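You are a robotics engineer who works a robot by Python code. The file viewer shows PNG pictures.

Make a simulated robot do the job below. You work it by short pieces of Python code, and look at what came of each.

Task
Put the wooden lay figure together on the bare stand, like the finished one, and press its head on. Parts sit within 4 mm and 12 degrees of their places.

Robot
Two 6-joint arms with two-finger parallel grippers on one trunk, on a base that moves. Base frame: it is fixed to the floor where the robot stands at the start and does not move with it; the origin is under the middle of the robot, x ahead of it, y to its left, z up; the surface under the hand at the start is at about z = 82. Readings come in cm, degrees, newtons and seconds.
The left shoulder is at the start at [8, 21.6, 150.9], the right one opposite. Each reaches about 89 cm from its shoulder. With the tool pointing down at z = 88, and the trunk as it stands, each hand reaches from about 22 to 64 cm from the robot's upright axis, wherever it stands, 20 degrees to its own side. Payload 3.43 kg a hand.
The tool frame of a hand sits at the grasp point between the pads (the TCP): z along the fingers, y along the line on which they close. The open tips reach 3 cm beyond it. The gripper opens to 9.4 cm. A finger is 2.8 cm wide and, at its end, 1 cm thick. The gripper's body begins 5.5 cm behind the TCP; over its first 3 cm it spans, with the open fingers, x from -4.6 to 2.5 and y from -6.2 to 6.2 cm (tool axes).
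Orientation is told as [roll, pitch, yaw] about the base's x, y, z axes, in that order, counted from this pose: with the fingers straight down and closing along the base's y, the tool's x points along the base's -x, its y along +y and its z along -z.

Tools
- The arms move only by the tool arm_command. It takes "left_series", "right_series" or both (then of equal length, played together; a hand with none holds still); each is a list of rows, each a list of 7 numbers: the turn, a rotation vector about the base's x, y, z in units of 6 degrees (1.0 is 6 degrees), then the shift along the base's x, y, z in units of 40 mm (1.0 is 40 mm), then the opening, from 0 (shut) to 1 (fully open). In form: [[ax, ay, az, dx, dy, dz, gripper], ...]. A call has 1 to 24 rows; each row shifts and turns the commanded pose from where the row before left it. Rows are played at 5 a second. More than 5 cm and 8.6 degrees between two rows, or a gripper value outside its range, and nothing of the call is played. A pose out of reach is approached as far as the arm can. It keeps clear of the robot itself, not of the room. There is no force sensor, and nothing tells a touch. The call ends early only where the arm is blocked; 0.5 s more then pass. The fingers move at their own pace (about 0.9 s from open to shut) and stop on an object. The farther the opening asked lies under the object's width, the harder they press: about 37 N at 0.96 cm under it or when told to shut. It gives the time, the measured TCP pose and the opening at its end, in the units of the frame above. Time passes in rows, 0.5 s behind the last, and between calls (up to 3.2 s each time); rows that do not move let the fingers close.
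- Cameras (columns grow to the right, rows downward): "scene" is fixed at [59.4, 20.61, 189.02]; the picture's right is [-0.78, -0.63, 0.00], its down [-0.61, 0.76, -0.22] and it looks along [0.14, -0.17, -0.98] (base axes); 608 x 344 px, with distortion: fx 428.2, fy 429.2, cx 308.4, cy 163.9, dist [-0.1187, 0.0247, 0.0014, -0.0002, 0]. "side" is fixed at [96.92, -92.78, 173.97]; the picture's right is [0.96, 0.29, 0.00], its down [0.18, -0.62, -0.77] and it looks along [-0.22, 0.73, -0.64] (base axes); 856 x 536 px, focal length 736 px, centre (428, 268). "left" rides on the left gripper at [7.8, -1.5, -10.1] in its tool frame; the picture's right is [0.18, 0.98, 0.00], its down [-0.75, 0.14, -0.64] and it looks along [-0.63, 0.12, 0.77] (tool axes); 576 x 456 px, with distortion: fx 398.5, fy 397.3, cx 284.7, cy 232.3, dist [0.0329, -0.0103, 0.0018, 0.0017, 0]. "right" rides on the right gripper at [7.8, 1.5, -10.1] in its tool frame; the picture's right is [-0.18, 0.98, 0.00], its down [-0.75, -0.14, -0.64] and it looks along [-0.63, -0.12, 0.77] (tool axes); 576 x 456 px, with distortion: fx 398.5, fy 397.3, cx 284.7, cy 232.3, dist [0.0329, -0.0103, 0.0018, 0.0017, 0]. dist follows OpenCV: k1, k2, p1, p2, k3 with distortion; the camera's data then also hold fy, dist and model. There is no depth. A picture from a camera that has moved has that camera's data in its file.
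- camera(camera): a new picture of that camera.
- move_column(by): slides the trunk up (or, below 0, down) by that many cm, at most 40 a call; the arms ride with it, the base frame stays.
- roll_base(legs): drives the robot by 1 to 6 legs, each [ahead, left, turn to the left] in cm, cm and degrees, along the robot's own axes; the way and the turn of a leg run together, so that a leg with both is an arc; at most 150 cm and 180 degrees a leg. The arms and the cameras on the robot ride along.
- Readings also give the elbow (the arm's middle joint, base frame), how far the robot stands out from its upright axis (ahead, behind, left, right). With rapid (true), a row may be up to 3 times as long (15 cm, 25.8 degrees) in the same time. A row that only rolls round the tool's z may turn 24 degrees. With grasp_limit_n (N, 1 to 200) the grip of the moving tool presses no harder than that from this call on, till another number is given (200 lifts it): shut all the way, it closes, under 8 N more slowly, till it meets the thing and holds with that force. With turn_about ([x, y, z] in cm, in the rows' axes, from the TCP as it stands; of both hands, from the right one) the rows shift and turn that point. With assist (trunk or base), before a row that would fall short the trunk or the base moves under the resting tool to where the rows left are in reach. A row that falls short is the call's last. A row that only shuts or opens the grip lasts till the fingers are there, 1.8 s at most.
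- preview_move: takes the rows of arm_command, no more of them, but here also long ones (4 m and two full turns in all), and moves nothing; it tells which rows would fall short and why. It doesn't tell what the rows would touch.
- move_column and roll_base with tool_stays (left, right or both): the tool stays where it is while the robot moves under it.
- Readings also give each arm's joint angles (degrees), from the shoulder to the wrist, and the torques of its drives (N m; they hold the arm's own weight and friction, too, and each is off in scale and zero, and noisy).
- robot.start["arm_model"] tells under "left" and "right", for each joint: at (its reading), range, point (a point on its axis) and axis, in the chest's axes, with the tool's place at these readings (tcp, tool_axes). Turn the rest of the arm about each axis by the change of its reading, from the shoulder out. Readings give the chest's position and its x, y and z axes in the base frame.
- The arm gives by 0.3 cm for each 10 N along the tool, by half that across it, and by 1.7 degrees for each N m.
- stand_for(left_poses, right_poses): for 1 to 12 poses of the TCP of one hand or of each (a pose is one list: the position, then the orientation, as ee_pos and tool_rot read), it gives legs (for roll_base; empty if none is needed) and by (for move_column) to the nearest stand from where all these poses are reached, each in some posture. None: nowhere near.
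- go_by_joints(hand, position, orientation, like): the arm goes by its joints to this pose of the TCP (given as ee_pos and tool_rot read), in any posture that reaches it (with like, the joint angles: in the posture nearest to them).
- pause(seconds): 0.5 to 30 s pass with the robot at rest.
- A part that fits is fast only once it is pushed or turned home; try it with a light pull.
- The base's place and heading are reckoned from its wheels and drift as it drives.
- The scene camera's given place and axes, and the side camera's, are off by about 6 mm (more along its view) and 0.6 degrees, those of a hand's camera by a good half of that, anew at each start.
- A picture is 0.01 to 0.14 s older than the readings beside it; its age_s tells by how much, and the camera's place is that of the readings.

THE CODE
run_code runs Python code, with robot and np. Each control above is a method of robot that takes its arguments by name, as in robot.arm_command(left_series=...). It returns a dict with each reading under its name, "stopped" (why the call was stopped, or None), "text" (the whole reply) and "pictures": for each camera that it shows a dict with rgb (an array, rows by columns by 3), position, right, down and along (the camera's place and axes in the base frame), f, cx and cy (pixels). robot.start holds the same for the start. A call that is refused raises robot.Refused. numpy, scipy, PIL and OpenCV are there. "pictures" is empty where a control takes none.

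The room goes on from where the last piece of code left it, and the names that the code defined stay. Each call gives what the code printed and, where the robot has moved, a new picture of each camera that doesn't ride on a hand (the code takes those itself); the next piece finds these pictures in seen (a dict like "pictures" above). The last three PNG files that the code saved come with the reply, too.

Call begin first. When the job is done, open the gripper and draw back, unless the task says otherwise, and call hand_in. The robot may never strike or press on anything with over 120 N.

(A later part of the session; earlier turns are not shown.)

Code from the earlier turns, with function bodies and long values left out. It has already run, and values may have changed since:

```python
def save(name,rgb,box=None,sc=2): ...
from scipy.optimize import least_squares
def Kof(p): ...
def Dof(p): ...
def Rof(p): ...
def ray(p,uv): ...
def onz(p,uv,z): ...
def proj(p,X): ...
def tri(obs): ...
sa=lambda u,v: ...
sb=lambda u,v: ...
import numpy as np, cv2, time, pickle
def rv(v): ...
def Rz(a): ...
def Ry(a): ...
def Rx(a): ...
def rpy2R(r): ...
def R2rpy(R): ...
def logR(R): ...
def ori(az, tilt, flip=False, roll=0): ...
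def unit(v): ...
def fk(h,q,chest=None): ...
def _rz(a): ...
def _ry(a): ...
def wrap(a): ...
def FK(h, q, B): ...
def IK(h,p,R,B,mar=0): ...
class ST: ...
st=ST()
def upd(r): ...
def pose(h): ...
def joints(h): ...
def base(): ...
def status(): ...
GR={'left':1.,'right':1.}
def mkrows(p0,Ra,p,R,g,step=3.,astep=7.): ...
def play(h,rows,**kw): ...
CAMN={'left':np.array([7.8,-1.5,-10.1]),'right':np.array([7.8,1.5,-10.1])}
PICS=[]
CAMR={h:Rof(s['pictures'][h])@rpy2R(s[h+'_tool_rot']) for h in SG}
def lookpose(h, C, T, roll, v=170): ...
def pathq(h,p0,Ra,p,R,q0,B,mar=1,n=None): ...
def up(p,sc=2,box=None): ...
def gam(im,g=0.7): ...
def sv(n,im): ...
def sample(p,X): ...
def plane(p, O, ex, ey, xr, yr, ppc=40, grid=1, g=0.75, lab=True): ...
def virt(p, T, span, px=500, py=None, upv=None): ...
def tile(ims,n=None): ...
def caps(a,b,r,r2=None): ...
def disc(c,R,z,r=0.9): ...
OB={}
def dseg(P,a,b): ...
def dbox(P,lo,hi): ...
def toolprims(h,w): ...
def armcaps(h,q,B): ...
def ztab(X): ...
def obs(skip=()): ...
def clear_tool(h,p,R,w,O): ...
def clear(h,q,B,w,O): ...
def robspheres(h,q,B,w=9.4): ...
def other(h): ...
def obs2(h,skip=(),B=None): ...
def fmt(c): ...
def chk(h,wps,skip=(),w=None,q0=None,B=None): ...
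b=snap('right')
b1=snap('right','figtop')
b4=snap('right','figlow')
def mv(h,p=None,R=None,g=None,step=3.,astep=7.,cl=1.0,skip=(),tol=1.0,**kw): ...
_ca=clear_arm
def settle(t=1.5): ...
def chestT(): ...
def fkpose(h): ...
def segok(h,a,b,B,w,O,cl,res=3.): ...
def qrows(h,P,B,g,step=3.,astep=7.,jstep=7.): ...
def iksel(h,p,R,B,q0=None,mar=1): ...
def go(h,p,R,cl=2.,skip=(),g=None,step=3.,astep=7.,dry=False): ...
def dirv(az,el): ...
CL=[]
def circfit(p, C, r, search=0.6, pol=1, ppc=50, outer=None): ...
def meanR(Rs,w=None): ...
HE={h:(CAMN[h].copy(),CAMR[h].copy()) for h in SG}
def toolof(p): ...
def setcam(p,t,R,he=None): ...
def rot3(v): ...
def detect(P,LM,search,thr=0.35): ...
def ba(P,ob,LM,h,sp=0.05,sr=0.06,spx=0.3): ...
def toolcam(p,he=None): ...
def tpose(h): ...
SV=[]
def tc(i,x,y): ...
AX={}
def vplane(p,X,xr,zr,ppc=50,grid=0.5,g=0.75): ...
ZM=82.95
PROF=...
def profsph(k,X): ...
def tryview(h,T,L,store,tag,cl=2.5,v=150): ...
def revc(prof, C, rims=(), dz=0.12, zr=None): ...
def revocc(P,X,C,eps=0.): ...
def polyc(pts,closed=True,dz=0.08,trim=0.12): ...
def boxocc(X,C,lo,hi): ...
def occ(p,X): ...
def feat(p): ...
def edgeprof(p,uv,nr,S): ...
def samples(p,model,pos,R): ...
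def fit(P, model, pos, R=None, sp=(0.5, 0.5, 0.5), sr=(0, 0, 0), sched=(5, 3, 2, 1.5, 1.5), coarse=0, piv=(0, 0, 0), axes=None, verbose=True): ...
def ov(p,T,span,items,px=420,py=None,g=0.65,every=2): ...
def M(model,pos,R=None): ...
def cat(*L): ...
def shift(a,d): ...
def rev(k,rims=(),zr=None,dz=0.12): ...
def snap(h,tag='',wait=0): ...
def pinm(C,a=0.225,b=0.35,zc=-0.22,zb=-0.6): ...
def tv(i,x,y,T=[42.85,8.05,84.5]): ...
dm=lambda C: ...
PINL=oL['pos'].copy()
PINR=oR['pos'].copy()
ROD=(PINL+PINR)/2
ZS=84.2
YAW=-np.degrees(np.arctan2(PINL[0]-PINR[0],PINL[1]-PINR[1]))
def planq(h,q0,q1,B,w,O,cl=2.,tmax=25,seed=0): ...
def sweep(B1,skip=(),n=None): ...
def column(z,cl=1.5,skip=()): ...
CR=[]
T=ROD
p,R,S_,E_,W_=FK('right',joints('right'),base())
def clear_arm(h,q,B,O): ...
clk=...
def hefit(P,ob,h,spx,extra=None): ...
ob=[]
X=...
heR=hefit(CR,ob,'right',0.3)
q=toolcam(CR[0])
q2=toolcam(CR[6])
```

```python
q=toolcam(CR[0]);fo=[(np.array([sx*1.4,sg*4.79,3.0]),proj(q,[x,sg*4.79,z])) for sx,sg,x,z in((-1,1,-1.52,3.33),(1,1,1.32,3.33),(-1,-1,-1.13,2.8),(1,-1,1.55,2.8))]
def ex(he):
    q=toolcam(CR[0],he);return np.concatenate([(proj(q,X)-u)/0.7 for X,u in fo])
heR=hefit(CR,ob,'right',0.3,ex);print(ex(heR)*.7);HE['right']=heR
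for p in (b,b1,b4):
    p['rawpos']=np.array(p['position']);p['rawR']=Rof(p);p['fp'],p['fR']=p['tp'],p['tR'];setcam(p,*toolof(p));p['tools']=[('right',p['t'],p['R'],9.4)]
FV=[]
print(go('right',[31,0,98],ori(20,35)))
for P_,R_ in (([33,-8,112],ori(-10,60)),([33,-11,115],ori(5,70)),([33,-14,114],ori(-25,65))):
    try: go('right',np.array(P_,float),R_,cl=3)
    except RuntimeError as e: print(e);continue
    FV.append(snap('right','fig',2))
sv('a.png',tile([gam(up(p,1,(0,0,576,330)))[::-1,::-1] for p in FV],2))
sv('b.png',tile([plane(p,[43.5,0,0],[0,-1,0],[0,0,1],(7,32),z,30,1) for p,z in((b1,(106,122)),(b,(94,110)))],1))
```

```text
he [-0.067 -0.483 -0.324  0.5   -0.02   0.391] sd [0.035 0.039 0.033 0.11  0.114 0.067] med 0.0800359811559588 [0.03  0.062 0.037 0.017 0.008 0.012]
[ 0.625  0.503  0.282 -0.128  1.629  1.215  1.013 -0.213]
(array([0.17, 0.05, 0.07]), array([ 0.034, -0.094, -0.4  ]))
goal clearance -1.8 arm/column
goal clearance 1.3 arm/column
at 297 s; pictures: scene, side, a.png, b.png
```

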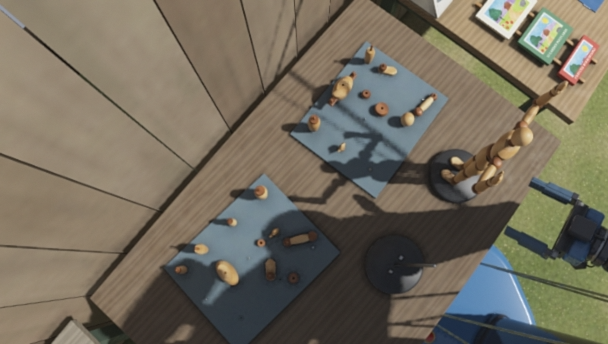

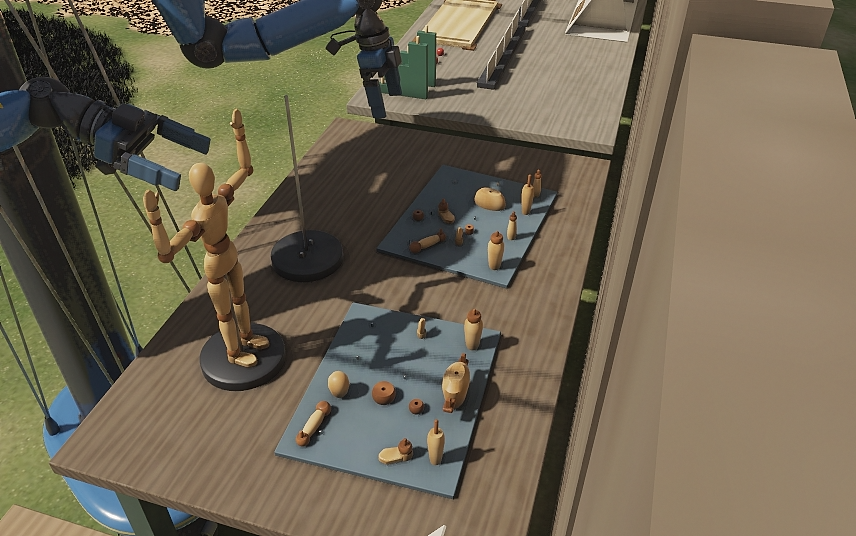

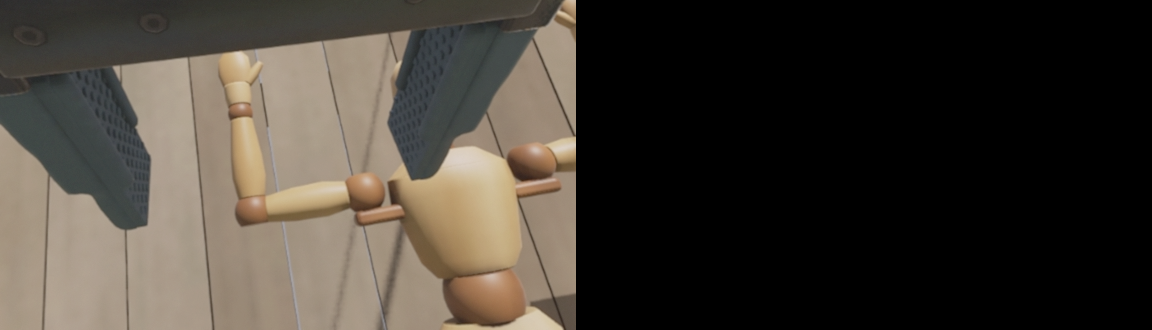

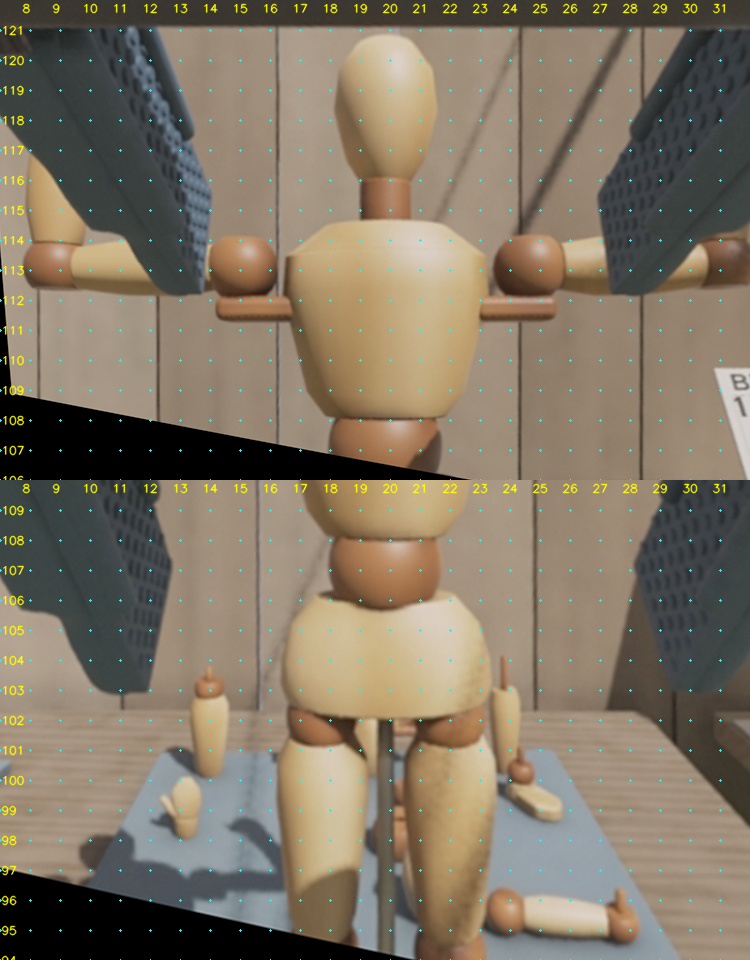

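```python
FX,FY=43.3,-19.85
OB['fig']=np.vstack([disc([FX,FY],7.3,84.2),caps([FX,FY-2.1,85],[FX,FY-2.1,104],1.7),caps([FX,FY+2.1,85],[FX,FY+2.1,104],1.7),caps([FX,FY-1.4,104],[FX,FY-1.4,112.5],2.4),caps([FX,FY+1.4,104],[FX,FY+1.4,112.5],2.4),caps([FX,FY,112],[FX,FY,119],2.1),
  caps([FX,FY-11.1,113],[FX+.3,FY+11.1,113],1.5),caps([FX,FY-11.1,113],[FX,FY-11.1,122.6],1.4),caps([FX+.3,FY+11.1,113],[FX+.3,FY+11.1,122.6],1.4),caps([FX,FY-2.1,85],[FX+3,FY-2.1,85],1.3),caps([FX,FY+2.1,85],[FX+3,FY+2.1,85],1.3)])
for p in CL: p['tools']=[('left',p['t'],p['R'],9.4)]
footrev=rev('foot',rims=[(2.78,.72)],zr=(1.6,4))
oF=fit([CL[i] for i in(0,1,2,3,4,12,13)]+SV[2:4],footrev,[64.57,28.82,ZM],sched=(3,2,1.5))
F0=oF['pos'];ex_,ey_=dirv(-45,0),dirv(45,0)
print([(i,(p['position']-F0).round(0)) for i,p in enumerate(CL)])
ims=[plane(CL[i],F0+[0,0,z],ex_,ey_,(-1.6,4.4),(-2,2),72,0.5) for i,z in((9,0.6),(10,0.6),(7,0.6))]
ims+=[plane(p,F0,ex_,[0,0,1],(-1.6,4.4),(-.5,3.5),72,0.5) for p in (SV[2],CL[1],CL[11])]
sv('a.png',tile(ims,3))
```

```text
fit [64.62  28.802 82.909] dx [ 0.05  -0.018 -0.041] sd [0.011 0.007 0.012] inl 0.42 n 648
[(0, array([-14.,  -1.,  18.])), (1, array([-19.,  -1.,  15.])), (2, array([-11.,   9.,  17.])), (3, array([-3., 13., 17.])), (4, array([-1.,  9., 20.])), (5, array([-4.,  5., 22.])), (6, array([-6., -1., 23.])), (7, array([-4., -1., 23.])), (8, array([-12.,  -2.,  22.])), (9, array([-4., -1., 23.])), (10, array([-6., -1., 23.])), (11, array([-7., -9., 20.])), (12, array([-16.,  -1.,  18.])), (13, array([-16.,  -1.,  18.])), (14, array([-17.,   1.,  18.])), (15, array([-15.,  -6.,  18.])), (16, array([-6., -5., 19.])), (17, array([ 6., -6., 32.])), (18, array([ 2.,  6., 32.])), (19, array([-5.,  3., 24.])), (20, array([-13.,   3.,  26.])), (21, array([-2.,  3., 21.]))]
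at 297 s; pictures: a.png
```

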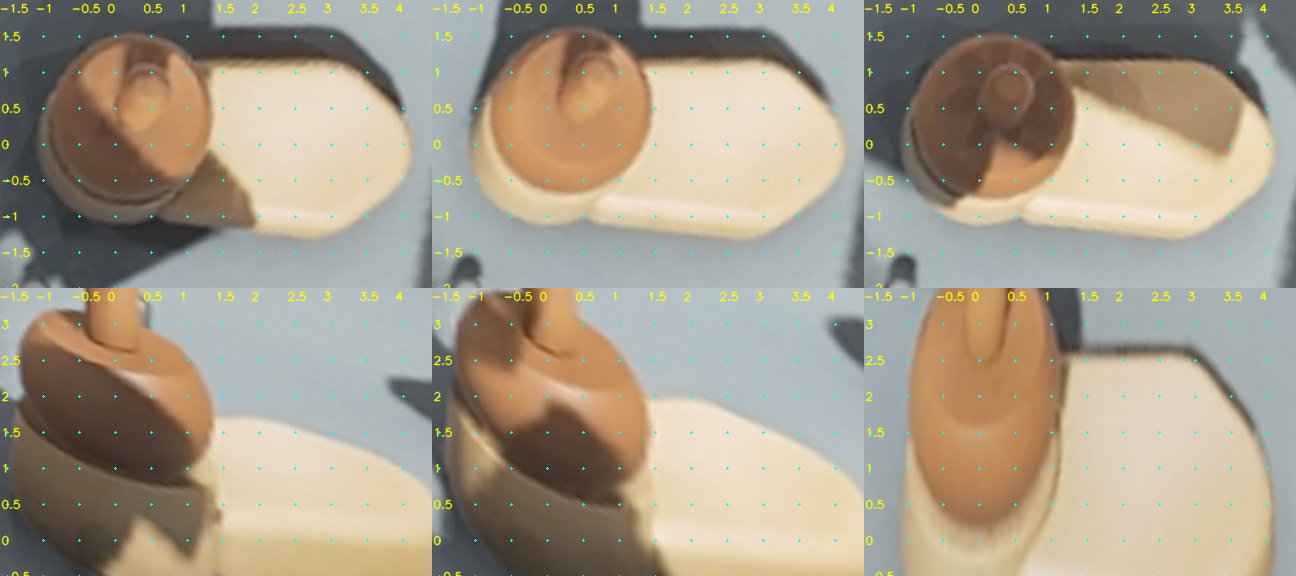

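```python
OB['rod']=caps([ROD[0],ROD[1],84],[ROD[0],ROD[1],116.9],0.3);OB['stand']=disc(ROD,7.2,84.2)
def gpose(G,az,th,cx=0.,cz=2.3,flip=False):
    R=ori(az,th,flip);return np.array(G,float)-R@np.array([cx,0,cz]),R
def ev(h,p,R,B,w,skip=()):
    q=iksel(h,p,R,B,2)
    if q is None: return None
    O=obs(skip);return q.round(0),fmt(min(clear_tool(h,p,R,w,O))),fmt(min(clear_arm(h,q,B,O)))
XY=lambda X,z: np.array([X[0],X[1],z])
for zc in (142,136,130):
    B=np.array([0,0,0,zc]);print('--',zc)
    for n,(p,R),w,sk in (('footpick',gpose(XY(F0,85),-136,20,-.5,2.5),3,['footL']),('footplace',gpose(XY(PINL,86.25),-91,20,-.5,2.5),3,[]),
      ('kneepick',gpose(XY(AX['kneeL'],83.75),0,15,.5,2.4),3.4,['kneeL']),('kneeplace',gpose(XY(AX['shinL'],90.35),0,15,.5,2.4),3.4,['shinL']),('kneeplace25',gpose(XY(AX['shinL'],93.5),0,25,.8,2.5),3.4,['shinL']),
      ('shinpick',gpose(XY(AX['shinL'],87.8),0,45,-.3,2.2),3.4,['shinL']),('shinplace',gpose(XY(PINL,91.9),-85,45,-.3,2.2),3.4,[]),
      ('thighpick',gpose(XY(AX['thighL'],88.2),-10,45,-.3,2.2),4,['thighL']),('thighplace',gpose(XY(PINL,102),-85,45,-.3,2.2),4,[])):
        print(n,ev('left',p,R,B,w,sk))
    for z in (85,87,95):
        for az,el in((15,20),(30,20)):
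            T=XY(PINL,z);p,R=lookpose('right',T-dirv(az,el)*22,T,0,170);print('obs',z,az,ev('right',p,R,B,9.4))
```

```text
-- 142
footpick None
footplace (array([ -5.,  -1.,   0., 101.,  20., -98., -83.]), '0.7 box/rod', '5.8 fore/rod')
kneepick (array([  5.,  19.,   0.,  73.,   1., -77.,  -5.]), '0.1 tip+/table', '12.1 fore/rod')
kneeplace None
kneeplace25 None
shinpick None
shinplace (array([  8.,  -3.,   0., 103.,  46., -99., -85.]), '1.4 tip-/rod', '13.7 fore/rod')
thighpick (array([ -4.,  37.,   0.,  40.,   8., -32., -12.]), '3.6 tip+/table', '5.7 elbow/rod')
thighplace (array([   8.,    1.,    0.,  118.,   50., -112.,  -71.]), '1.6 tip-/rod', '13.7 fore/rod')
obs 85 15 (array([-61.,  -9.,   0., 106., -29., -70.,  39.]), '2.9 tip-/stand', '1.8 arm/column')
obs 85 30 (array([-52., -14.,   0., 110., -16., -60.,  14.]), '2.8 tip-/stand', '8.3 arm/column')
obs 87 15 (array([-61.,  -9.,   0., 109., -28., -73.,  37.]), '4.3 tip-/rod', '1.8 arm/column')
obs 87 30 (array([-52., -14.,   0., 113., -15., -63.,  13.]), '4.0 tip-/rod', '8.3 arm/column')
obs 95 15 (array([-61.,  -7.,   0., 121., -27., -86.,  30.]), '4.3 tip-/rod', '1.9 arm/column')
obs 95 30 (array([-52., -11.,   0., 126., -14., -78.,   9.]), '4.0 tip-/rod', '8.4 arm/column')
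-- 136
footpick None
footplace (array([  -5.,    1.,    0.,  110.,   21., -108.,  -79.]), '0.7 box/rod', '5.8 fore/rod')
kneepick (array([  5.,  19.,   0.,  84.,   1., -87.,  -5.]), '0.1 tip+/table', '12.1 fore/rod')
kneeplace None
kneeplace25 None
shinpick (array([ 13.,  44.,   0.,  37.,  15., -37., -21.]), '3.1 fin-/pelvis', '13.3 fore/footL')
shinplace (array([   8.,   -1.,    0.,  113.,   48., -107.,  -77.]), '1.4 tip-/rod', '12.9 elbow/table')
thighpick (array([ -4.,  33.,   0.,  57.,   6., -46.,  -9.]), '3.6 tip+/table', '5.8 elbow/rod')
thighplace None
obs 85 15 (array([-61.,  -8.,   0., 116., -27., -79.,  34.]), '2.9 tip-/stand', '1.8 arm/column')
obs 85 30 (array([-52., -13.,   0., 120., -14., -70.,  11.]), '2.8 tip-/stand', '8.3 arm/column')
obs 87 15 (array([-61.,  -7.,   0., 119., -27., -83.,  32.]), '4.3 tip-/rod', '1.9 arm/column')
obs 87 30 (array([-52., -12.,   0., 123., -14., -74.,  10.]), '4.0 tip-/rod', '8.4 arm/column')
obs 95 15 (array([-61.,  -2.,   0., 129., -27., -96.,  25.]), '4.3 tip-/rod', '1.7 arm/column')
obs 95 30 (array([-52.,  -7.,   0., 134., -13., -90.,   7.]), '4.0 tip-/rod', '8.2 arm/column')
-- 130
footpick (array([  12.,   60.,    0.,   21.,   11.,  -98., -148.]), '1.0 tip+/table', '13.3 fore/shinL')
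footplace None
kneepick (array([  5.,  20.,   0.,  92.,   1., -97.,  -5.]), '0.1 tip+/table', '9.2 upper/table')
kneeplace None
kneeplace25 (array([ 11.,  62.,   0.,  33.,   5., -70., -12.]), '5.2 tip+/foreA', '13.6 upper/rod')
shinpick (array([ 13.,  41.,   0.,  53.,  12., -50., -16.]), '3.1 fin-/pelvis', '13.0 fore/footL')
shinplace None
thighpick (array([ -4.,  33.,   0.,  68.,   5., -56.,  -7.]), '3.6 tip+/table', '5.7 elbow/rod')
thighplace None
obs 85 15 (array([-61.,  -5.,   0., 124., -27., -89.,  28.]), '2.9 tip-/stand', '2.0 arm/column')
obs 85 30 (array([-52., -10.,   0., 129., -14., -82.,   8.]), '2.8 tip-/stand', '8.5 arm/column')
obs 87 15 (array([-61.,  -4.,   0., 127., -27., -93.,  27.]), '4.3 tip-/rod', '1.8 arm/column')
obs 87 30 (array([-52.,  -9.,   0., 131., -13., -86.,   8.]), '4.0 tip-/rod', '8.3 arm/column')
obs 95 15 (array([ -61.,    4.,    0.,  135.,  -28., -107.,   19.]), '4.3 tip-/rod', '1.8 arm/column')
obs 95 30 (array([ -52.,   -0.,    0.,  140.,  -14., -102.,    4.]), '4.0 tip-/rod', '8.3 arm/column')
at 297 s; pictures: none, as the robot has not moved
```

```python
print(go('left',[56,40,116],ori(-30,35)))
column(127)
p,R=gpose(XY(F0,84.96),-136,20,-.5,2.5)
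print(go('left',p-R[:,2]*4,R,g=0.5))
a=snap('left','pre',2);status()
o=fit(a,footrev,F0,sp=(.3,.3,0.02),sched=(3,2,1.5));F1=o['pos']
ex_=dirv(-46,0)
sv('a.png',tile([ov(a,F1+[0,0,2],8,[o],560,480),plane(a,F1,ex_*-1,[0,0,1],(-4.6,2.4),(-1.5,4.5),80,0.5)]))
```

```text
(array([ 0.08, -0.08, -0.1 ]), array([ 0.05 ,  0.087, -0.1  ]))
(array([ 0.043,  0.137, -0.167]), array([-0.274,  0.013,  0.369]))
left [66.53 31.   90.69] [   0.2  -20.3 -135.7] w 4.74 q [  12.6   60.6    0.    30.8   11.  -108.4 -146.5]
right [ 33.06 -11.08  91.31] [  0.4 -70.    5. ] w 9.38 q [-56.1 -41.8   0.  139.  -60.5 -56.9  66.8]
base [  0.02  -0.11   0.   127.55] [0.05, -0.3, -0.0] t 308.1
  fit [64.73  28.848 82.909] dx [ 0.11   0.046 -0.   ] sd [0.023 0.025 0.02 ] inl 0.44 n 73
at 308 s; pictures: scene, side, a.png
```

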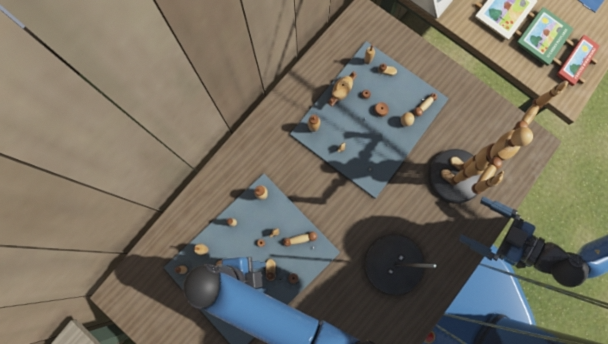

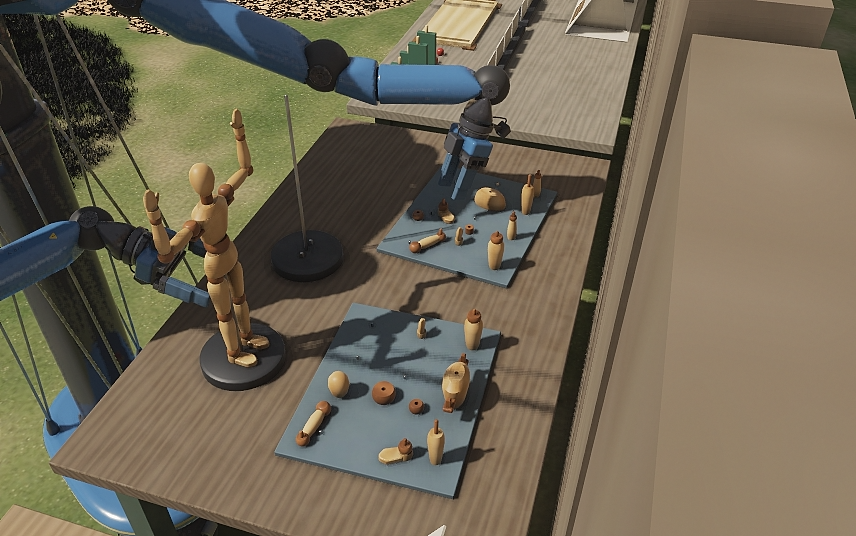

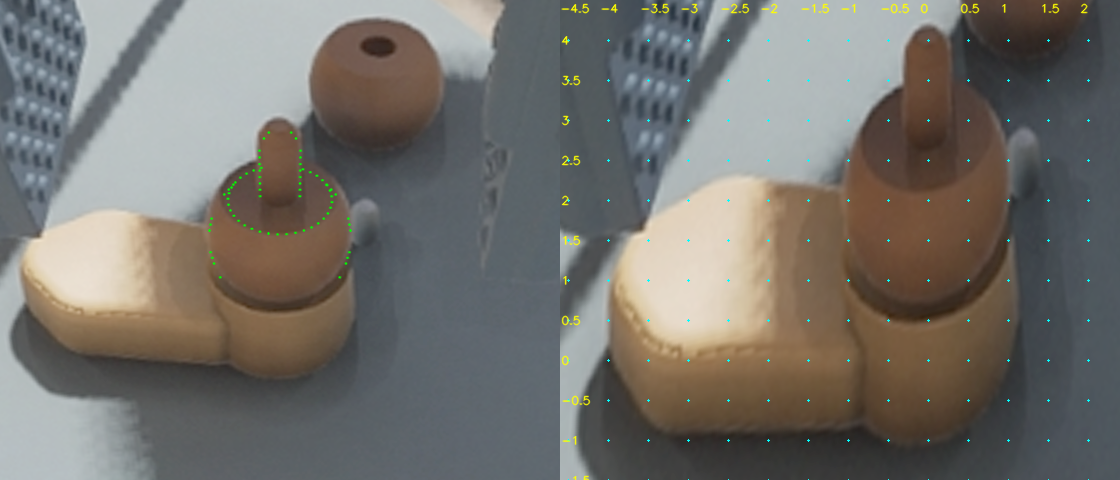

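```python
lib10=r'''
def rel(h,dp,dr=(0,0,0),g=None,step=0.5,astep=3.,about=None,**kw):
    dp=np.array(dp,float);dr=np.array(dr,float)
    if g is not None: GR[h]=g
    n=max(1,int(np.ceil(max(np.linalg.norm(dp)/step,np.linalg.norm(dr)/astep))))
    if about is not None: kw['turn_about']=list(map(float,np.array(about)-tpose(h)[0]))
    r=play(h,[list(map(float,list(dr/n/6)+list(dp/n/4)+[GR[h]]))]*n,**kw)
    if r.get('stopped') or 'out of reach' in r['text']: print([l for l in r['text'].split('\n') if 'reach' in l or 'block' in l]);raise RuntimeError('stopped or short')
    return r
def relchk(h,dp,skip=(),w=None):
    p,R=pose(h);res,_=chk(h,[(p+dp,R)],skip,w);return fmt(res[0]) if res[0] else 'infeasible'
def grip(h,w,force=None):
    GR[h]=float(np.clip(w/9.4,0,1));kw={} if force is None else {'grasp_limit_n':force}
    play(h,[[0,0,0,0,0,0,GR[h]]]*2,**kw);settle(1.0);return st.r[h+'_gripper_width']
def intool(p,X): return p['R'].T@(np.array(X)-p['t'])
'''
exec(lib10)
PROF['foot']=[(0,1.05),(.15,1.1),(1.2,1.1),(1.35,1.0),(1.36,.76),(1.7,.97),(2.05,1.03),(2.4,.97),(2.76,.76),(2.76,.275),(3.72,.275),(3.97,.13)]
footrev=rev('foot',rims=[(2.76,.76),(3.97,.13)],zr=(1.6,4))
Rg=ori(-136,18);c=np.array([-.7,0,2.62]);G=np.array([0,0,2.05])
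p,R=gpose(F1+G,-136,18,c[0],c[2]);print(mv('left',p+[0,0,3],R,skip=['footL'],step=1))
for back in (1.5,0.5,0.0):
    a=snap('left','pre',1.5);o=fit(a,footrev,F1,sp=(.3,.3,0.02),sched=(3,2,1.5));L=intool(a,o['pos']+G);d=a['R']@(L-c)
    print('L',L,'need',d,'rot err',logR(Rg@a['R'].T),relchk('left',d+[0,0,back],['footL']))
    rel('left',d+[0,0,back])
a=snap('left','pre',1.5);o=fit(a,footrev,F1,sp=(.3,.3,0.02),sched=(3,2,1.5));L=intool(a,o['pos']+G);print('L',L,a['R']@(L-c))
sv('a.png',ov(a,F1+[0,0,2],8,[o],700,500))
```

```text
(array([ 0.129, -0.133, -0.014]), array([ 0.206,  0.06 , -0.262]))
  fit [64.681 28.751 82.91 ] dx [-0.049 -0.098  0.001] sd [0.02  0.021 0.02 ] inl 0.40 n 90
L [ 0.167 -0.201  5.651] need [-0.22   0.076 -3.151] rot err [-0.156 -0.002  0.278] 2.6 tip+/table
  fit [64.699 28.805 82.911] dx [-0.031 -0.044  0.002] sd [0.022 0.025 0.02 ] inl 0.43 n 90
L [-0.127 -0.004  3.868] need [ 0.111  0.116 -1.363] rot err [-0.124 -0.039  0.243] 1.6 tip+/table
  fit [64.639 28.783 82.91 ] dx [-0.091 -0.066  0.001] sd [0.022 0.025 0.02 ] inl 0.40 n 90
L [-0.667 -0.04   3.29 ] need [-0.155 -0.09  -0.648] rot err [-0.162 -0.047  0.264] 1.1 tip+/table
  fit [64.643 28.742 82.91 ] dx [-0.087 -0.107  0.002] sd [0.025 0.03  0.02 ] inl 0.53 n 90
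L [-0.618  0.056  2.503] [0.121 0.038 0.086]
at 318 s; pictures: scene, side, a.png
```

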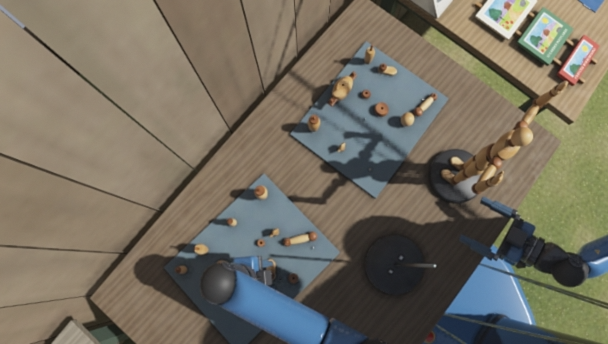

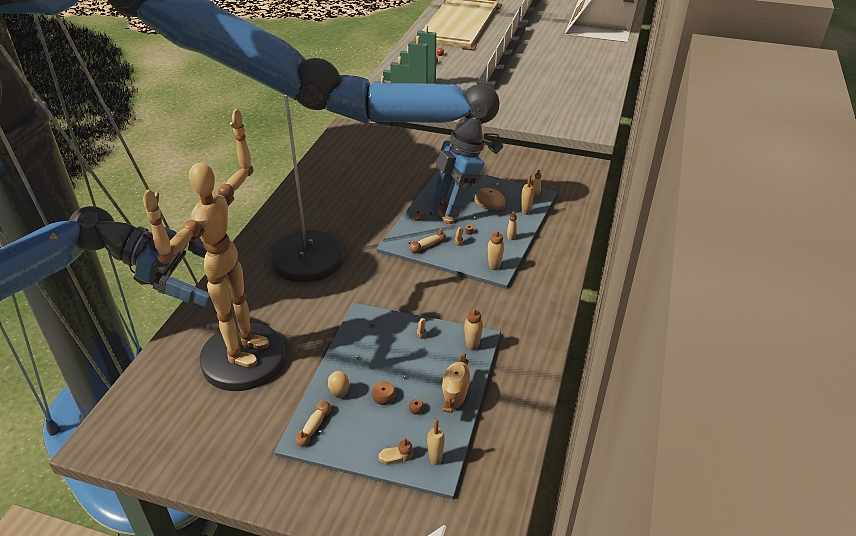

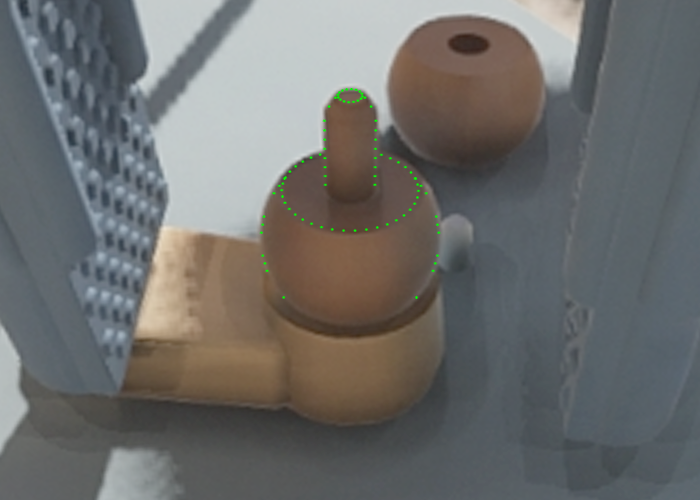

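```python
rel('left',[0,0,0.8])
def meas():
    a=snap('left','t',1.5);q=toolcam(a);q['tools']=[];L0=intool(a,F1)
    o=fit(q,footrev,L0,a['R'].T,sp=(.3,.3,0),axes=Rof(q).T,sched=(3,2,1.5,1.5),verbose=False)
    return proj(q,o['pos']+o['R']@G)*np.linalg.norm(o['pos']+o['R']@G-q['position'])/398,a
u0,a0=meas();t0=a0['t'];lat=a0['right'];print('lat',lat,'down',a0['down'])
for d in [0,0,0,.05,.05,.05,.05,-.05,-.05,-.05,-.05,.2,-.2,0]:
    rel('left',lat*d);u,a=meas()
    print(d,'img',-(u-u0)*0 - (proj(toolcam(a),intool(a0,F1+G))*0),end=' ') if False else None
    print('%5.2f'%d,'seen',u0-u,'read',(a['t']-t0)@np.array([a0['right'],a0['down'],a0['along']]).T,'rot',logR(a['R']@a0['R'].T),'chest',a['base'][[0,1,3]])
```

```text
lat [ 0.806 -0.589 -0.063] down [-0.271 -0.46   0.846]
 0.00 seen [-0.041  0.008] read [-0.003 -0.002  0.004] rot [-0.001  0.001 -0.001] chest [  0.02  -0.11 127.55]
 0.00 seen [-0.013 -0.003] read [ 0.    -0.003  0.002] rot [0. 0. 0.] chest [  0.02  -0.11 127.55]
 0.00 seen [0.012 0.006] read [ 0.    -0.003  0.002] rot [-0.001 -0.    -0.   ] chest [  0.02  -0.11 127.55]
 0.05 seen [0.015 0.082] read [-0.008  0.056 -0.028] rot [ 0.031  0.033 -0.023] chest [  0.02  -0.11 127.55]
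 0.05 seen [ 0.073 -0.   ] read [ 0.071 -0.031 -0.011] rot [-0.015  0.006 -0.006] chest [  0.01  -0.11 127.55]
 0.05 seen [ 0.079 -0.001] read [ 0.074 -0.029 -0.014] rot [-0.015  0.006 -0.006] chest [  0.02  -0.11 127.55]
 0.05 seen [0.253 0.051] read [ 0.142 -0.001  0.093] rot [-0.02   0.042 -0.028] chest [  0.01  -0.11 127.55]
-0.05 seen [ 0.09  -0.026] read [ 0.087  0.017 -0.03 ] rot [-0.004  0.027 -0.04 ] chest [  0.02  -0.11 127.55]
-0.05 seen [ 0.087 -0.023] read [ 0.087  0.017 -0.03 ] rot [-0.004  0.027 -0.04 ] chest [  0.02  -0.11 127.55]
-0.05 seen [0.085 0.017] read [ 0.087  0.017 -0.03 ] rot [-0.004  0.027 -0.04 ] chest [  0.02  -0.11 127.55]
-0.05 seen [ 0.079 -0.005] read [ 0.016 -0.064  0.031] rot [-0.008 -0.007  0.029] chest [  0.02  -0.11 127.55]
 0.20 seen [0.22  0.035] read [ 0.122 -0.003  0.07 ] rot [-0.025  0.078 -0.024] chest [  0.01  -0.11 127.55]
-0.20 seen [-0.022 -0.028] read [-0.124 -0.055  0.058] rot [-0.028  0.037 -0.043] chest [  0.01  -0.11 127.55]
 0.00 seen [-0.028 -0.023] read [-0.121 -0.056  0.056] rot [-0.028  0.037 -0.043] chest [  0.02  -0.11 127.55]
at 347 s; pictures: scene, side
```

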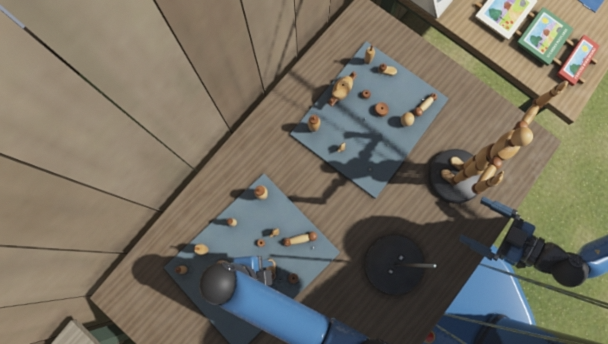

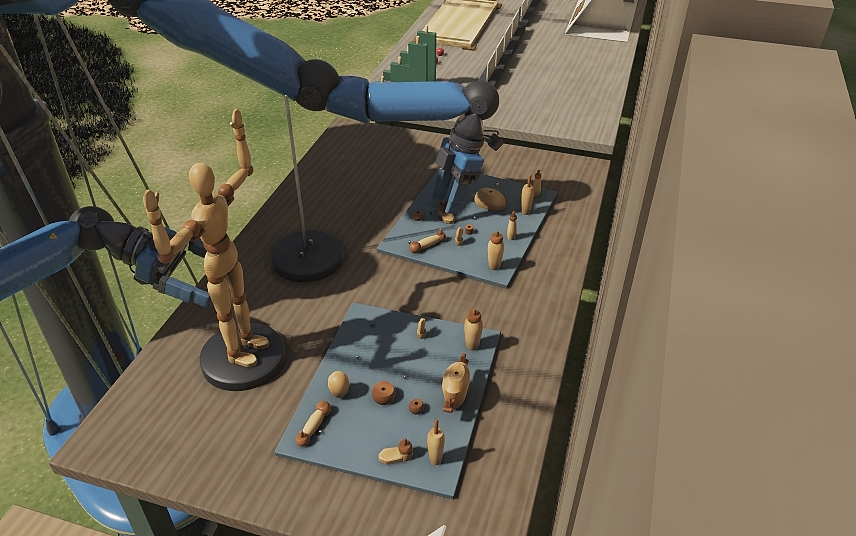

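```python
TP=[p for p in PICS if p['tag']=='t']
def shiftpx(p0,p1,uv,r=45):
    u,v=int(uv[0]),int(uv[1]);g=lambda p: cv2.GaussianBlur(np.log(p['rgb'].astype(np.float32)+20).mean(2),(0,0),1)
    A=g(p0)[v-r:v+r,u-r:u+r];W=np.array([[1,0,u-r],[0,1,v-r]],np.float32)
    cc,W=cv2.findTransformECC(A,g(p1),W,cv2.MOTION_TRANSLATION,(3,60,1e-5),None,1);return np.array([W[0,2]-(u-r),W[1,2]-(v-r)]),cc
uv=proj(TP[0],F1+[0,0,1.8]);D=np.linalg.norm(F1+G-TP[0]['position'])
for p in TP:
    sh,cc=shiftpx(TP[0],p,uv);a=p
    q=toolcam(a);q['tools']=[];L0=intool(TP[0],F1)
    o=fit(q,footrev,L0,TP[0]['R'].T,sp=(.3,.3,0),axes=Rof(q).T,sched=(4,3,2,1.5,1.5,1.5),verbose=False)
    print(-sh*D/398,round(cc,3),-o['x'][:2],o['inl'],'| tp',(p['tp']-TP[0]['tp'])@Rof(TP[0]).T,'cam',(p['rawpos']-TP[0]['rawpos'])@Rof(TP[0]).T,'fk',(p['fp']-TP[0]['fp'])@Rof(TP[0]).T)
sv('a.png',tile([up(TP[0],5,(int(uv[0])-55,int(uv[1])-55,int(uv[0])+55,int(uv[1])+55)),up(TP[1],5,(int(uv[0])-55,int(uv[1])-55,int(uv[0])+55,int(uv[1])+55))]))
```

```text
[-0. -0.] 1.0 [-0.082 -0.16 ] 0.5444444444444444 | tp [0. 0. 0.] cam [0. 0. 0.] fk [0. 0. 0.]
[-0.002 -0.001] 1.0 [-0.082 -0.158] 0.5444444444444444 | tp [ 0.001 -0.008  0.005] cam [-0.008  0.003  0.005] fk [0. 0. 0.]
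[-0.002 -0.001] 1.0 [-0.082 -0.162] 0.5444444444444444 | tp [ 0.001 -0.008  0.005] cam [0. 0. 0.] fk [0. 0. 0.]
[-0.002 -0.001] 1.0 [-0.083 -0.153] 0.5444444444444444 | tp [ 0.001 -0.008  0.005] cam [0. 0. 0.] fk [0. 0. 0.]
[0.009 0.041] 0.999 [-0.079 -0.075] 0.5444444444444444 | tp [ 0.004  0.048 -0.037] cam [ 0.006  0.103 -0.062] fk [-0.025  0.019  0.017]
[0.116 0.031] 0.998 [ 0.041 -0.085] 0.4222222222222222 | tp [ 0.093 -0.044 -0.082] cam [ 0.038 -0.051 -0.029] fk [ 0.083 -0.001  0.078]
[0.119 0.033] 0.998 [ 0.018 -0.089] 0.4777777777777778 | tp [ 0.092 -0.036 -0.087] cam [ 0.038 -0.051 -0.029] fk [ 0.091 -0.004  0.073]
[0.229 0.023] 0.998 [-0.005  0.016] 0.3 | tp [0.127 0.036 0.043] cam [ 0.108 -0.023  0.101] fk [ 0.199 -0.023  0.135]
[ 0.148 -0.027] 0.998 [ 0.058 -0.161] 0.5333333333333333 | tp [ 0.03   0.059 -0.098] cam [ 0.109  0.013 -0.03 ] fk [ 0.133 -0.023  0.038]
[ 0.147 -0.027] 0.998 [ 0.059 -0.157] 0.5111111111111111 | tp [ 0.03   0.059 -0.098] cam [ 0.109  0.013 -0.03 ] fk [ 0.133 -0.023  0.038]
[ 0.148 -0.028] 0.998 [ 0.054 -0.153] 0.4666666666666667 | tp [ 0.03   0.059 -0.098] cam [ 0.109  0.013 -0.03 ] fk [ 0.133 -0.023  0.038]
[ 0.017 -0.061] 0.999 [-0.07  -0.187] 0.5222222222222223 | tp [ 0.01   0.035 -0.003] cam [ 0.008 -0.173  0.082] fk [ 0.025 -0.055  0.014]
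[0.216 0.025] 0.998 [ 0.122 -0.118] 0.5333333333333333 | tp [ 0.109  0.112 -0.023] cam [ 0.096 -0.131  0.081] fk [ 0.173 -0.004  0.151]
[-0.024 -0.01 ] 0.999 [-0.106 -0.168] 0.5222222222222223 | tp [-0.176 -0.181 -0.005] cam [-0.135  0.021  0.106] fk [-0.051 -0.013  0.072]
[-0.025 -0.01 ] 0.999 [-0.106 -0.163] 0.5111111111111111 | tp [-0.176 -0.181 -0.005] cam [-0.135  0.021  0.106] fk [-0.043 -0.016  0.066]
at 347 s; pictures: a.png
```

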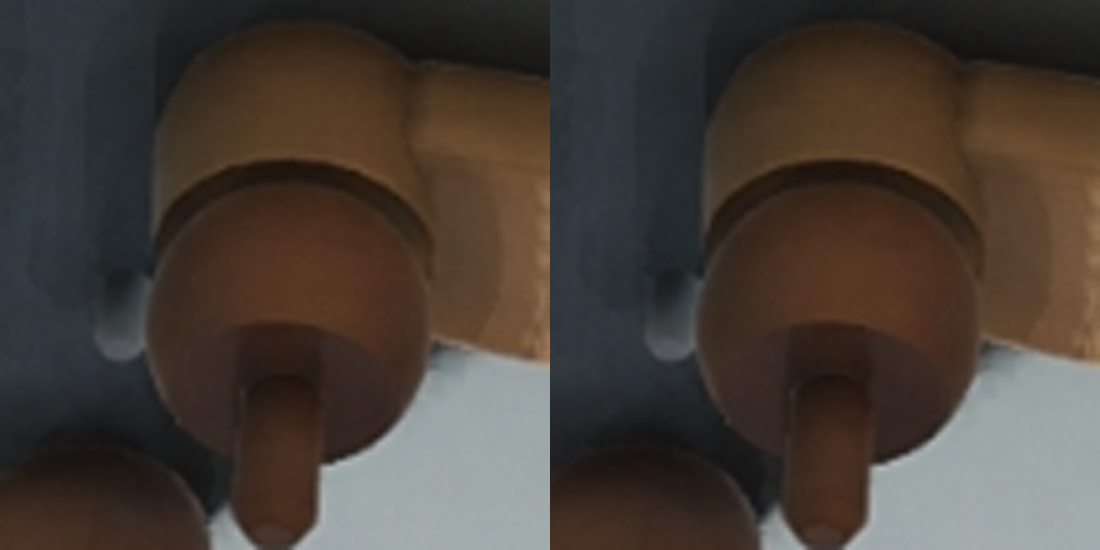

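```python
lib11=r'''
from scipy.spatial import cKDTree
def edges(p,uv,nr,S):
    ss,G=edgeprof(p,uv,nr,S);pk=np.zeros_like(G);pk[:,1:-1]=G[:,1:-1]*((G[:,1:-1]>=G[:,2:])&(G[:,1:-1]>G[:,:-2]))
    i=(np.tanh(pk/0.12)*np.exp(-(ss/S)**2*.8)).argmax(1).clip(1,len(ss)-2);j=np.arange(len(uv));a,b,c=G[j,i-1],G[j,i],G[j,i+1]
    return ss[i]+0.25*np.clip(.5*(a-c)/(a-2*b+c-1e-9),-1,1),np.clip((pk[j,i]-0.008)/0.04,0,1)
def shapefit(P,mf,th0,pos,R=None,sd=0.08,sp=(.3,.3,.02),its=(3,2,2,1.5,1.5),spose=0.05):
    th0=np.array(th0,float);n=len(th0);R=np.eye(3) if R is None else R;pos0=np.array(pos,float);x=np.zeros(n+3+2*len(P))
    sds=np.concatenate([np.broadcast_to(sd,n),sp,[spose]*(2*len(P))])
    for S in its:
        H=np.diag(1/sds**2);g=-x/sds**2;inl=[];JJ=[];dd=[];ww=[]
        for v,p in enumerate(P):
            A=Rof(p)[:2];ps=pos0+x[n:n+3]+x[n+3+2*v:n+5+2*v]@A;X,uv,nr=samples(p,mf(th0+x[:n]),ps,R)
            if len(X)<5: continue
            d,w=edges(p,uv,nr,S);J=np.zeros((len(X),len(x)));W=ps+X@R.T
            for k in range(3): J[:,n+k]=((proj(p,W+np.eye(3)[k]*.01)-uv)*nr).sum(1)/.01
            J[:,n+3+2*v:n+5+2*v]=J[:,n:n+3]@A.T
            for k in range(n):
                t=th0+x[:n];t[k]+=0.01;X2,_=mf(t)((p['position']-ps)@R);u2=proj(p,ps+X2@R.T);D,i=cKDTree(X2).query(X);J[:,k]=np.clip(((u2[i]-uv)*nr).sum(1)/.01,-45,45)*(D<0.1)
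            JJ.append(J);dd.append(d);ww.append(w)
        J=np.vstack(JJ);d=np.concatenate(dd);w0=np.concatenate(ww);dx=np.zeros(len(x))
        for k in range(6):
            r=d-J@dx;w=w0/(1+(r/max(.7,S/(1+k)))**2)**2;dx=np.linalg.solve(H+J.T@(J*w[:,None]),g+J.T@(w*d))
        x+=dx
    print('shape',th0+x[:n],'pos',pos0+x[n:n+3],'inl %.2f'%((np.abs(r)<.8)&(w0>.2)).mean());return th0+x[:n],pos0+x[n:n+3]
def ball(zc,r,z0,z1,n=8,k=1.):
    return [(z,np.sqrt(max(r*r-((z-zc)/k)**2,1e-4))) for z in np.linspace(z0,z1,n+1)]
def peg(z0,z1,r=.275,ch=.25,rt=.13): return [(z0,r),(z1-ch,r),(z1,rt)]
def seg(a,zr):
    m=(a[0][:,2]>=zr[0])&(a[0][:,2]<=zr[1]);return a[0][m],a[1][m]
'''
exec(lib11)
def footprof(t): 
    rh,zh,zc,rb,zt,rp,zp=t;return [(0,rh),(zh,rh)]+ball(zc,rb,zh+.001,zt)+peg(zt,zp,rp)
def footmf(t):
    P=footprof(t)
    def m(C):
        X,T=revc(P,C,[(0,t[0]),(t[1],t[0]),(t[4],P[-4][1]),(t[6],.13)])
        k=~((X[:,2]<t[1]+.02)&(X[:,0]>0.2));X,T=X[k],T[k];k=~boxocc(X,C,[.5,-1.2,0],[4.1,1.2,1.15]);return X[k],T[k]
    return m
VF=[CL[i] for i in(0,1,2,3,4,12,13,14,15)]+SV[2:4]+[p for p in PICS if p['tag']=='pre']
tF,F0=shapefit(VF,footmf,[1.1,1.3,2.05,1.03,2.76,.275,3.97],[64.64,28.8,82.93],Rz(-46))
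footm=footmf(tF)
ims=[]
for p in (SV[2],SV[3],CL[3],TP[0],TP[7],VF[-5]):
    o=fit(p,footm,F0,Rz(-46),sp=(.2,.2,0),axes=Rof(p).T,sched=(3,2,1.5));ims.append(ov(p,F0+[0,0,2],5,[o],420))
sv('a.png',tile(ims,3))
```

```text
shape [1.069 1.258 2.015 1.041 2.662 0.286 3.886] pos [64.697 28.789 82.987] inl 0.74
  fit [64.698 28.85  82.958] dx [ 0.063 -0.024] sd [0.009 0.009] inl 0.79 n 147
  fit [64.686 28.762 83.016] dx [-0.031  0.027] sd [0.011 0.01 ] inl 0.74 n 170
  fit [64.72  28.802 82.974] dx [ 0.026 -0.015] sd [0.009 0.01 ] inl 0.70 n 151
  fit [64.722 28.71  83.061] dx [0.062 0.092] sd [0.008 0.007] inl 0.69 n 137
  fit [64.654 28.765 83.06 ] dx [-0.025  0.085] sd [0.008 0.008] inl 0.70 n 135
  fit [64.674 28.769 83.039] dx [-0.011  0.059] sd [0.009 0.008] inl 0.72 n 137
at 347 s; pictures: a.png
```

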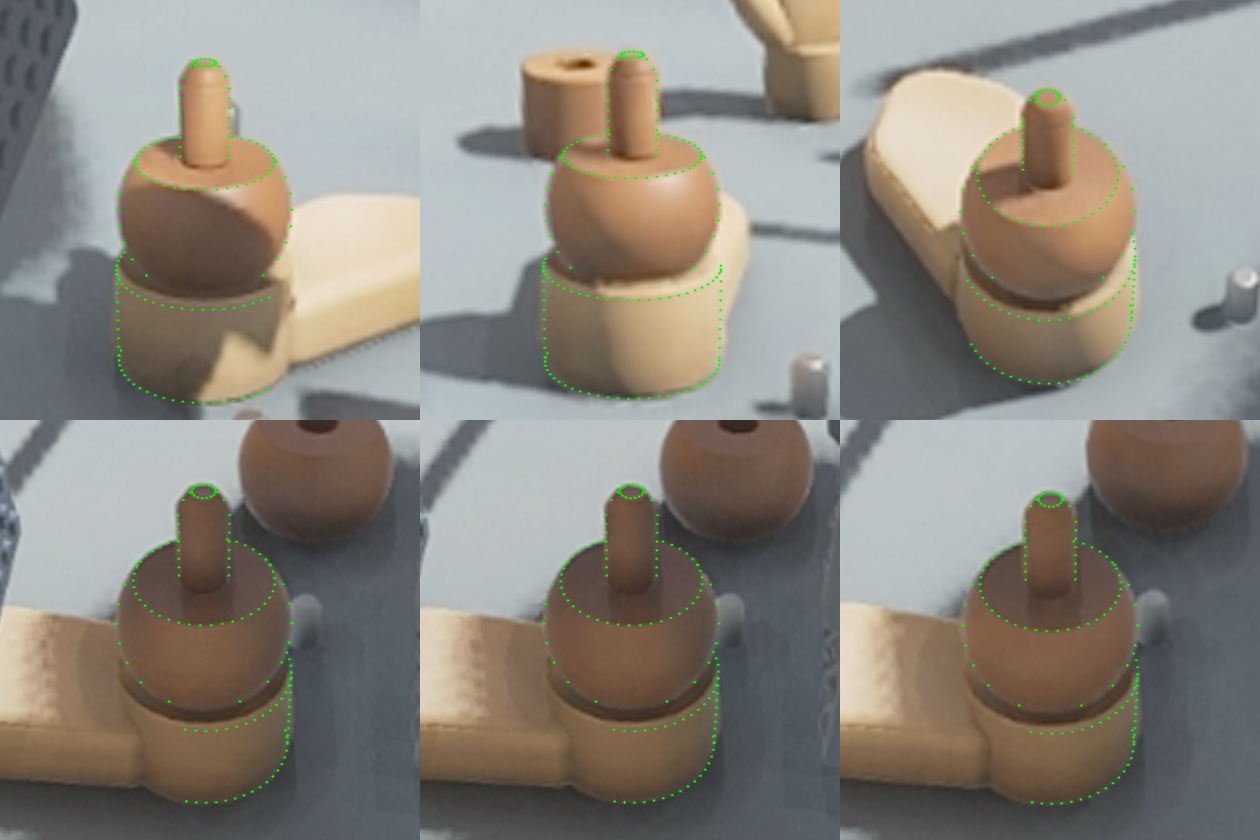

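```python
ZM=83.0
def footmf(t):
    P=footprof(t)
    def m(C):
        X,T=revc(P,C,[(0.04,t[0]-.02),(t[4],P[-4][1]),(t[6],.13)])
        k=~((X[:,2]<t[1]+.02)&(X[:,0]>0.2));X,T=X[k],T[k];k=~boxocc(X,C,[.5,-1.2,0],[4.1,1.2,1.15]);return X[k],T[k]
    return m
tF[0]=1.09;footm=footmf(tF);PROF['foot']=footprof(tF);RF=Rz(-46.5);G=np.array([0,0,2.0]);c=np.array([-.7,0,2.6])
def look1(h,model,X,R=None,sp=(.3,.3,.02),wait=1.5,**kw):
    a=snap(h,'pre',wait);o=fit(a,model,X,R,sp=sp,sched=(4,3,2,1.5,1.5),**kw);return a,o
a,o=look1('left',footm,XY(F0,ZM),RF);L=intool(a,o['pos']+G);d=a['R']@(L-c);print(L,d)
rel('left',d)
a,o=look1('left',footm,o['pos'],RF);L=intool(a,o['pos']+G);d=a['R']@(L-c);print(L,d)
a0,o0=a,o
if abs(L[1])<0.08:
    print('w',grip('left',2.8));print('w',grip('left',0,25))
    a1,o1=look1('left',footm,o['pos'],RF);print(intool(a1,o1['pos']+G))
    rel('left',[0,0,1.5],step=0.25)
    a2=snap('left','held',1.5);Xp=a2['t']+a2['R']@intool(a1,o1['pos'])
    o2=fit(a2,footm,Xp,RF,sp=(.2,.2,0),axes=Rof(a2).T);print(intool(a2,o2['pos']+G),a2['w'])
    sv('a.png',tile([ov(x,y['pos']+[0,0,1.7],7,[y],440) for x,y in((a0,o0),(a1,o1),(a2,o2))]))
```

```text
fit [64.626 28.757 83.005] dx [-0.071 -0.032  0.005] sd [0.018 0.02  0.018] inl 0.74 n 117
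[-0.353  0.058  3.204] [ 0.143  0.059 -0.682]
  fit [64.665 28.728 83.008] dx [ 0.039 -0.029  0.004] sd [0.018 0.021 0.018] inl 0.73 n 117
[-0.66   0.014  2.625] [ 0.032  0.011 -0.036]
w 2.81
w 1.93
  fit [64.566 28.702 83.011] dx [-0.099 -0.026  0.002] sd [0.021 0.026 0.019] inl 0.74 n 77
[-0.747 -0.024  2.676]
  fit [64.625 28.794 84.45 ] dx [ 0.013 -0.002] sd [0.009 0.011] inl 0.68 n 78
[-0.744 -0.013  2.678] 1.93
at 359 s; pictures: scene, side, a.png
```

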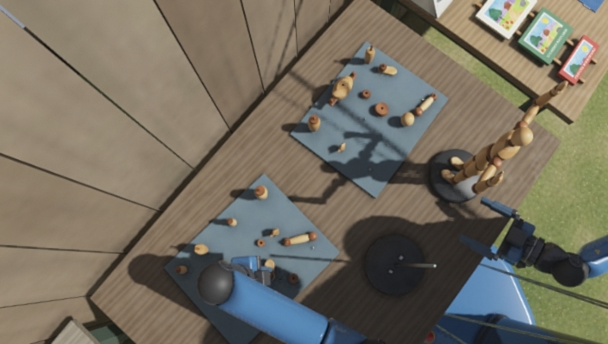

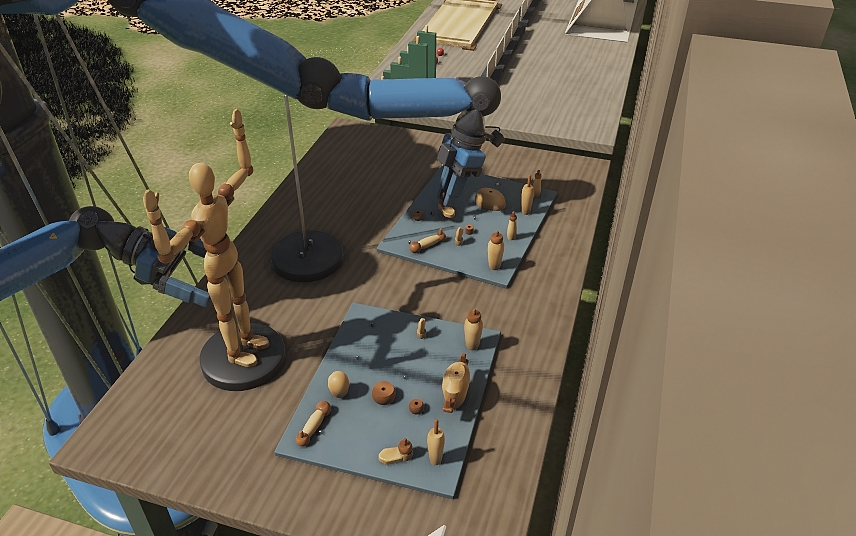

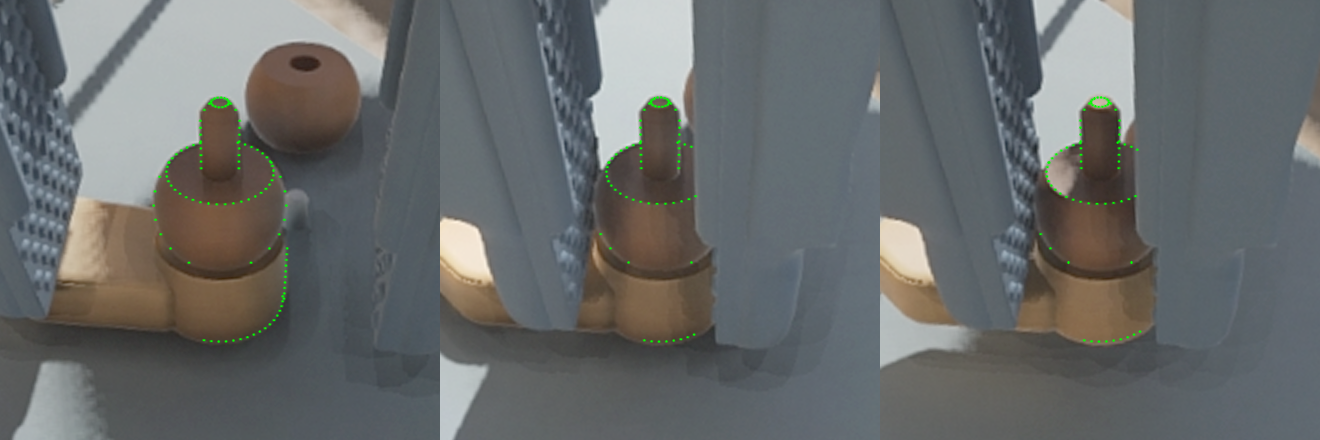

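```python
lib12=r'''
HELD={}
_ct=clear_tool
def clear_tool(h,p,R,w,O):
    out=_ct(h,p,R,w,O);H=HELD.get(h)
    if H and H.get('on',True):
        S=H['sph'];X=p+(H['pos']+S[:,:3]@H['R'].T)@R.T;P,N=O;m=np.linalg.norm(P[:,:3]-X.mean(0),axis=1)<22
        if m.any():
            d=np.linalg.norm(X[:,None]-P[m][None,:,:3],axis=2)-S[:,3:4]-P[m][None,:,3];out.append((d.min(),'held',N[m][d.min(0).argmin()]))
        out.append(((X[:,2]-S[:,3]-ztab(X)).min(),'held','table'))
    return out
def hold(h,name,p,o,sph):
    HELD[h]={'name':name,'pos':intool(p,o['pos']),'R':p['R'].T@o['R'],'sph':sph,'model':o['model']};OB.pop(name,None)
def toolfor(h,X,Rp):
    H=HELD[h];R=Rp@H['R'].T;return np.array(X,float)-R@H['pos'],R
def heldpose(h,p=None):
    t,R=tpose(h) if p is None else (p['t'],p['R']);H=HELD[h];return t+R@H['pos'],R@H['R']
def observe(h,T,az,el,D=22,roll=0,v=170,cl=2.5,g=1):
    T=np.array(T,float);p,R=lookpose(h,T-dirv(az,el)*D,T,roll,v);return go(h,p,R,cl=cl,g=g)
'''
exec(lib12)
footsph=np.vstack([profsph('foot',[0,0,0])[2:],caps([1,0,.8],[3.1,0,.8],.95)])
hold('left','footL',a2,o2,footsph)
rel('left',[0,0,7],step=1.5)
column(143)
RS=Rz(YAW)
p,R=toolfor('left',XY(PINL,ZS+2.6),RS)
print(go('left',p+[0,5,3],R,cl=3,step=2,astep=5))
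print(observe('right',XY(PINL,85.5),25,15,22))
print(mv('left',p+[0,0.8,0],R,cl=0.5,step=1))
aL=snap('left','pl',2);aR=snap('right','pl');status()
X,Rp=heldpose('left',aL)
sv('a.png',tile([ov(x,XY(PINL,86.5),9,[M(footm,X,Rp),M(pinm,PINL,RS),M(pinm,PINR,RS)],600,600,.55) for x in(aL,aR)]))
```

```text
['left hand out of reach, approached as far as the arm can: row 3 (row 3: joint 5 at its end (1 is at the shoulder); short by 1.2 cm and 0.0 degrees)']
Traceback (most recent call last):
  File "code44", line 25, in <module>
    rel('left',[0,0,7],step=1.5)
    ~~~^^^^^^^^^^^^^^^^^^^^^^^^^
RuntimeError: stopped or short
at 360 s; pictures: scene, side
```

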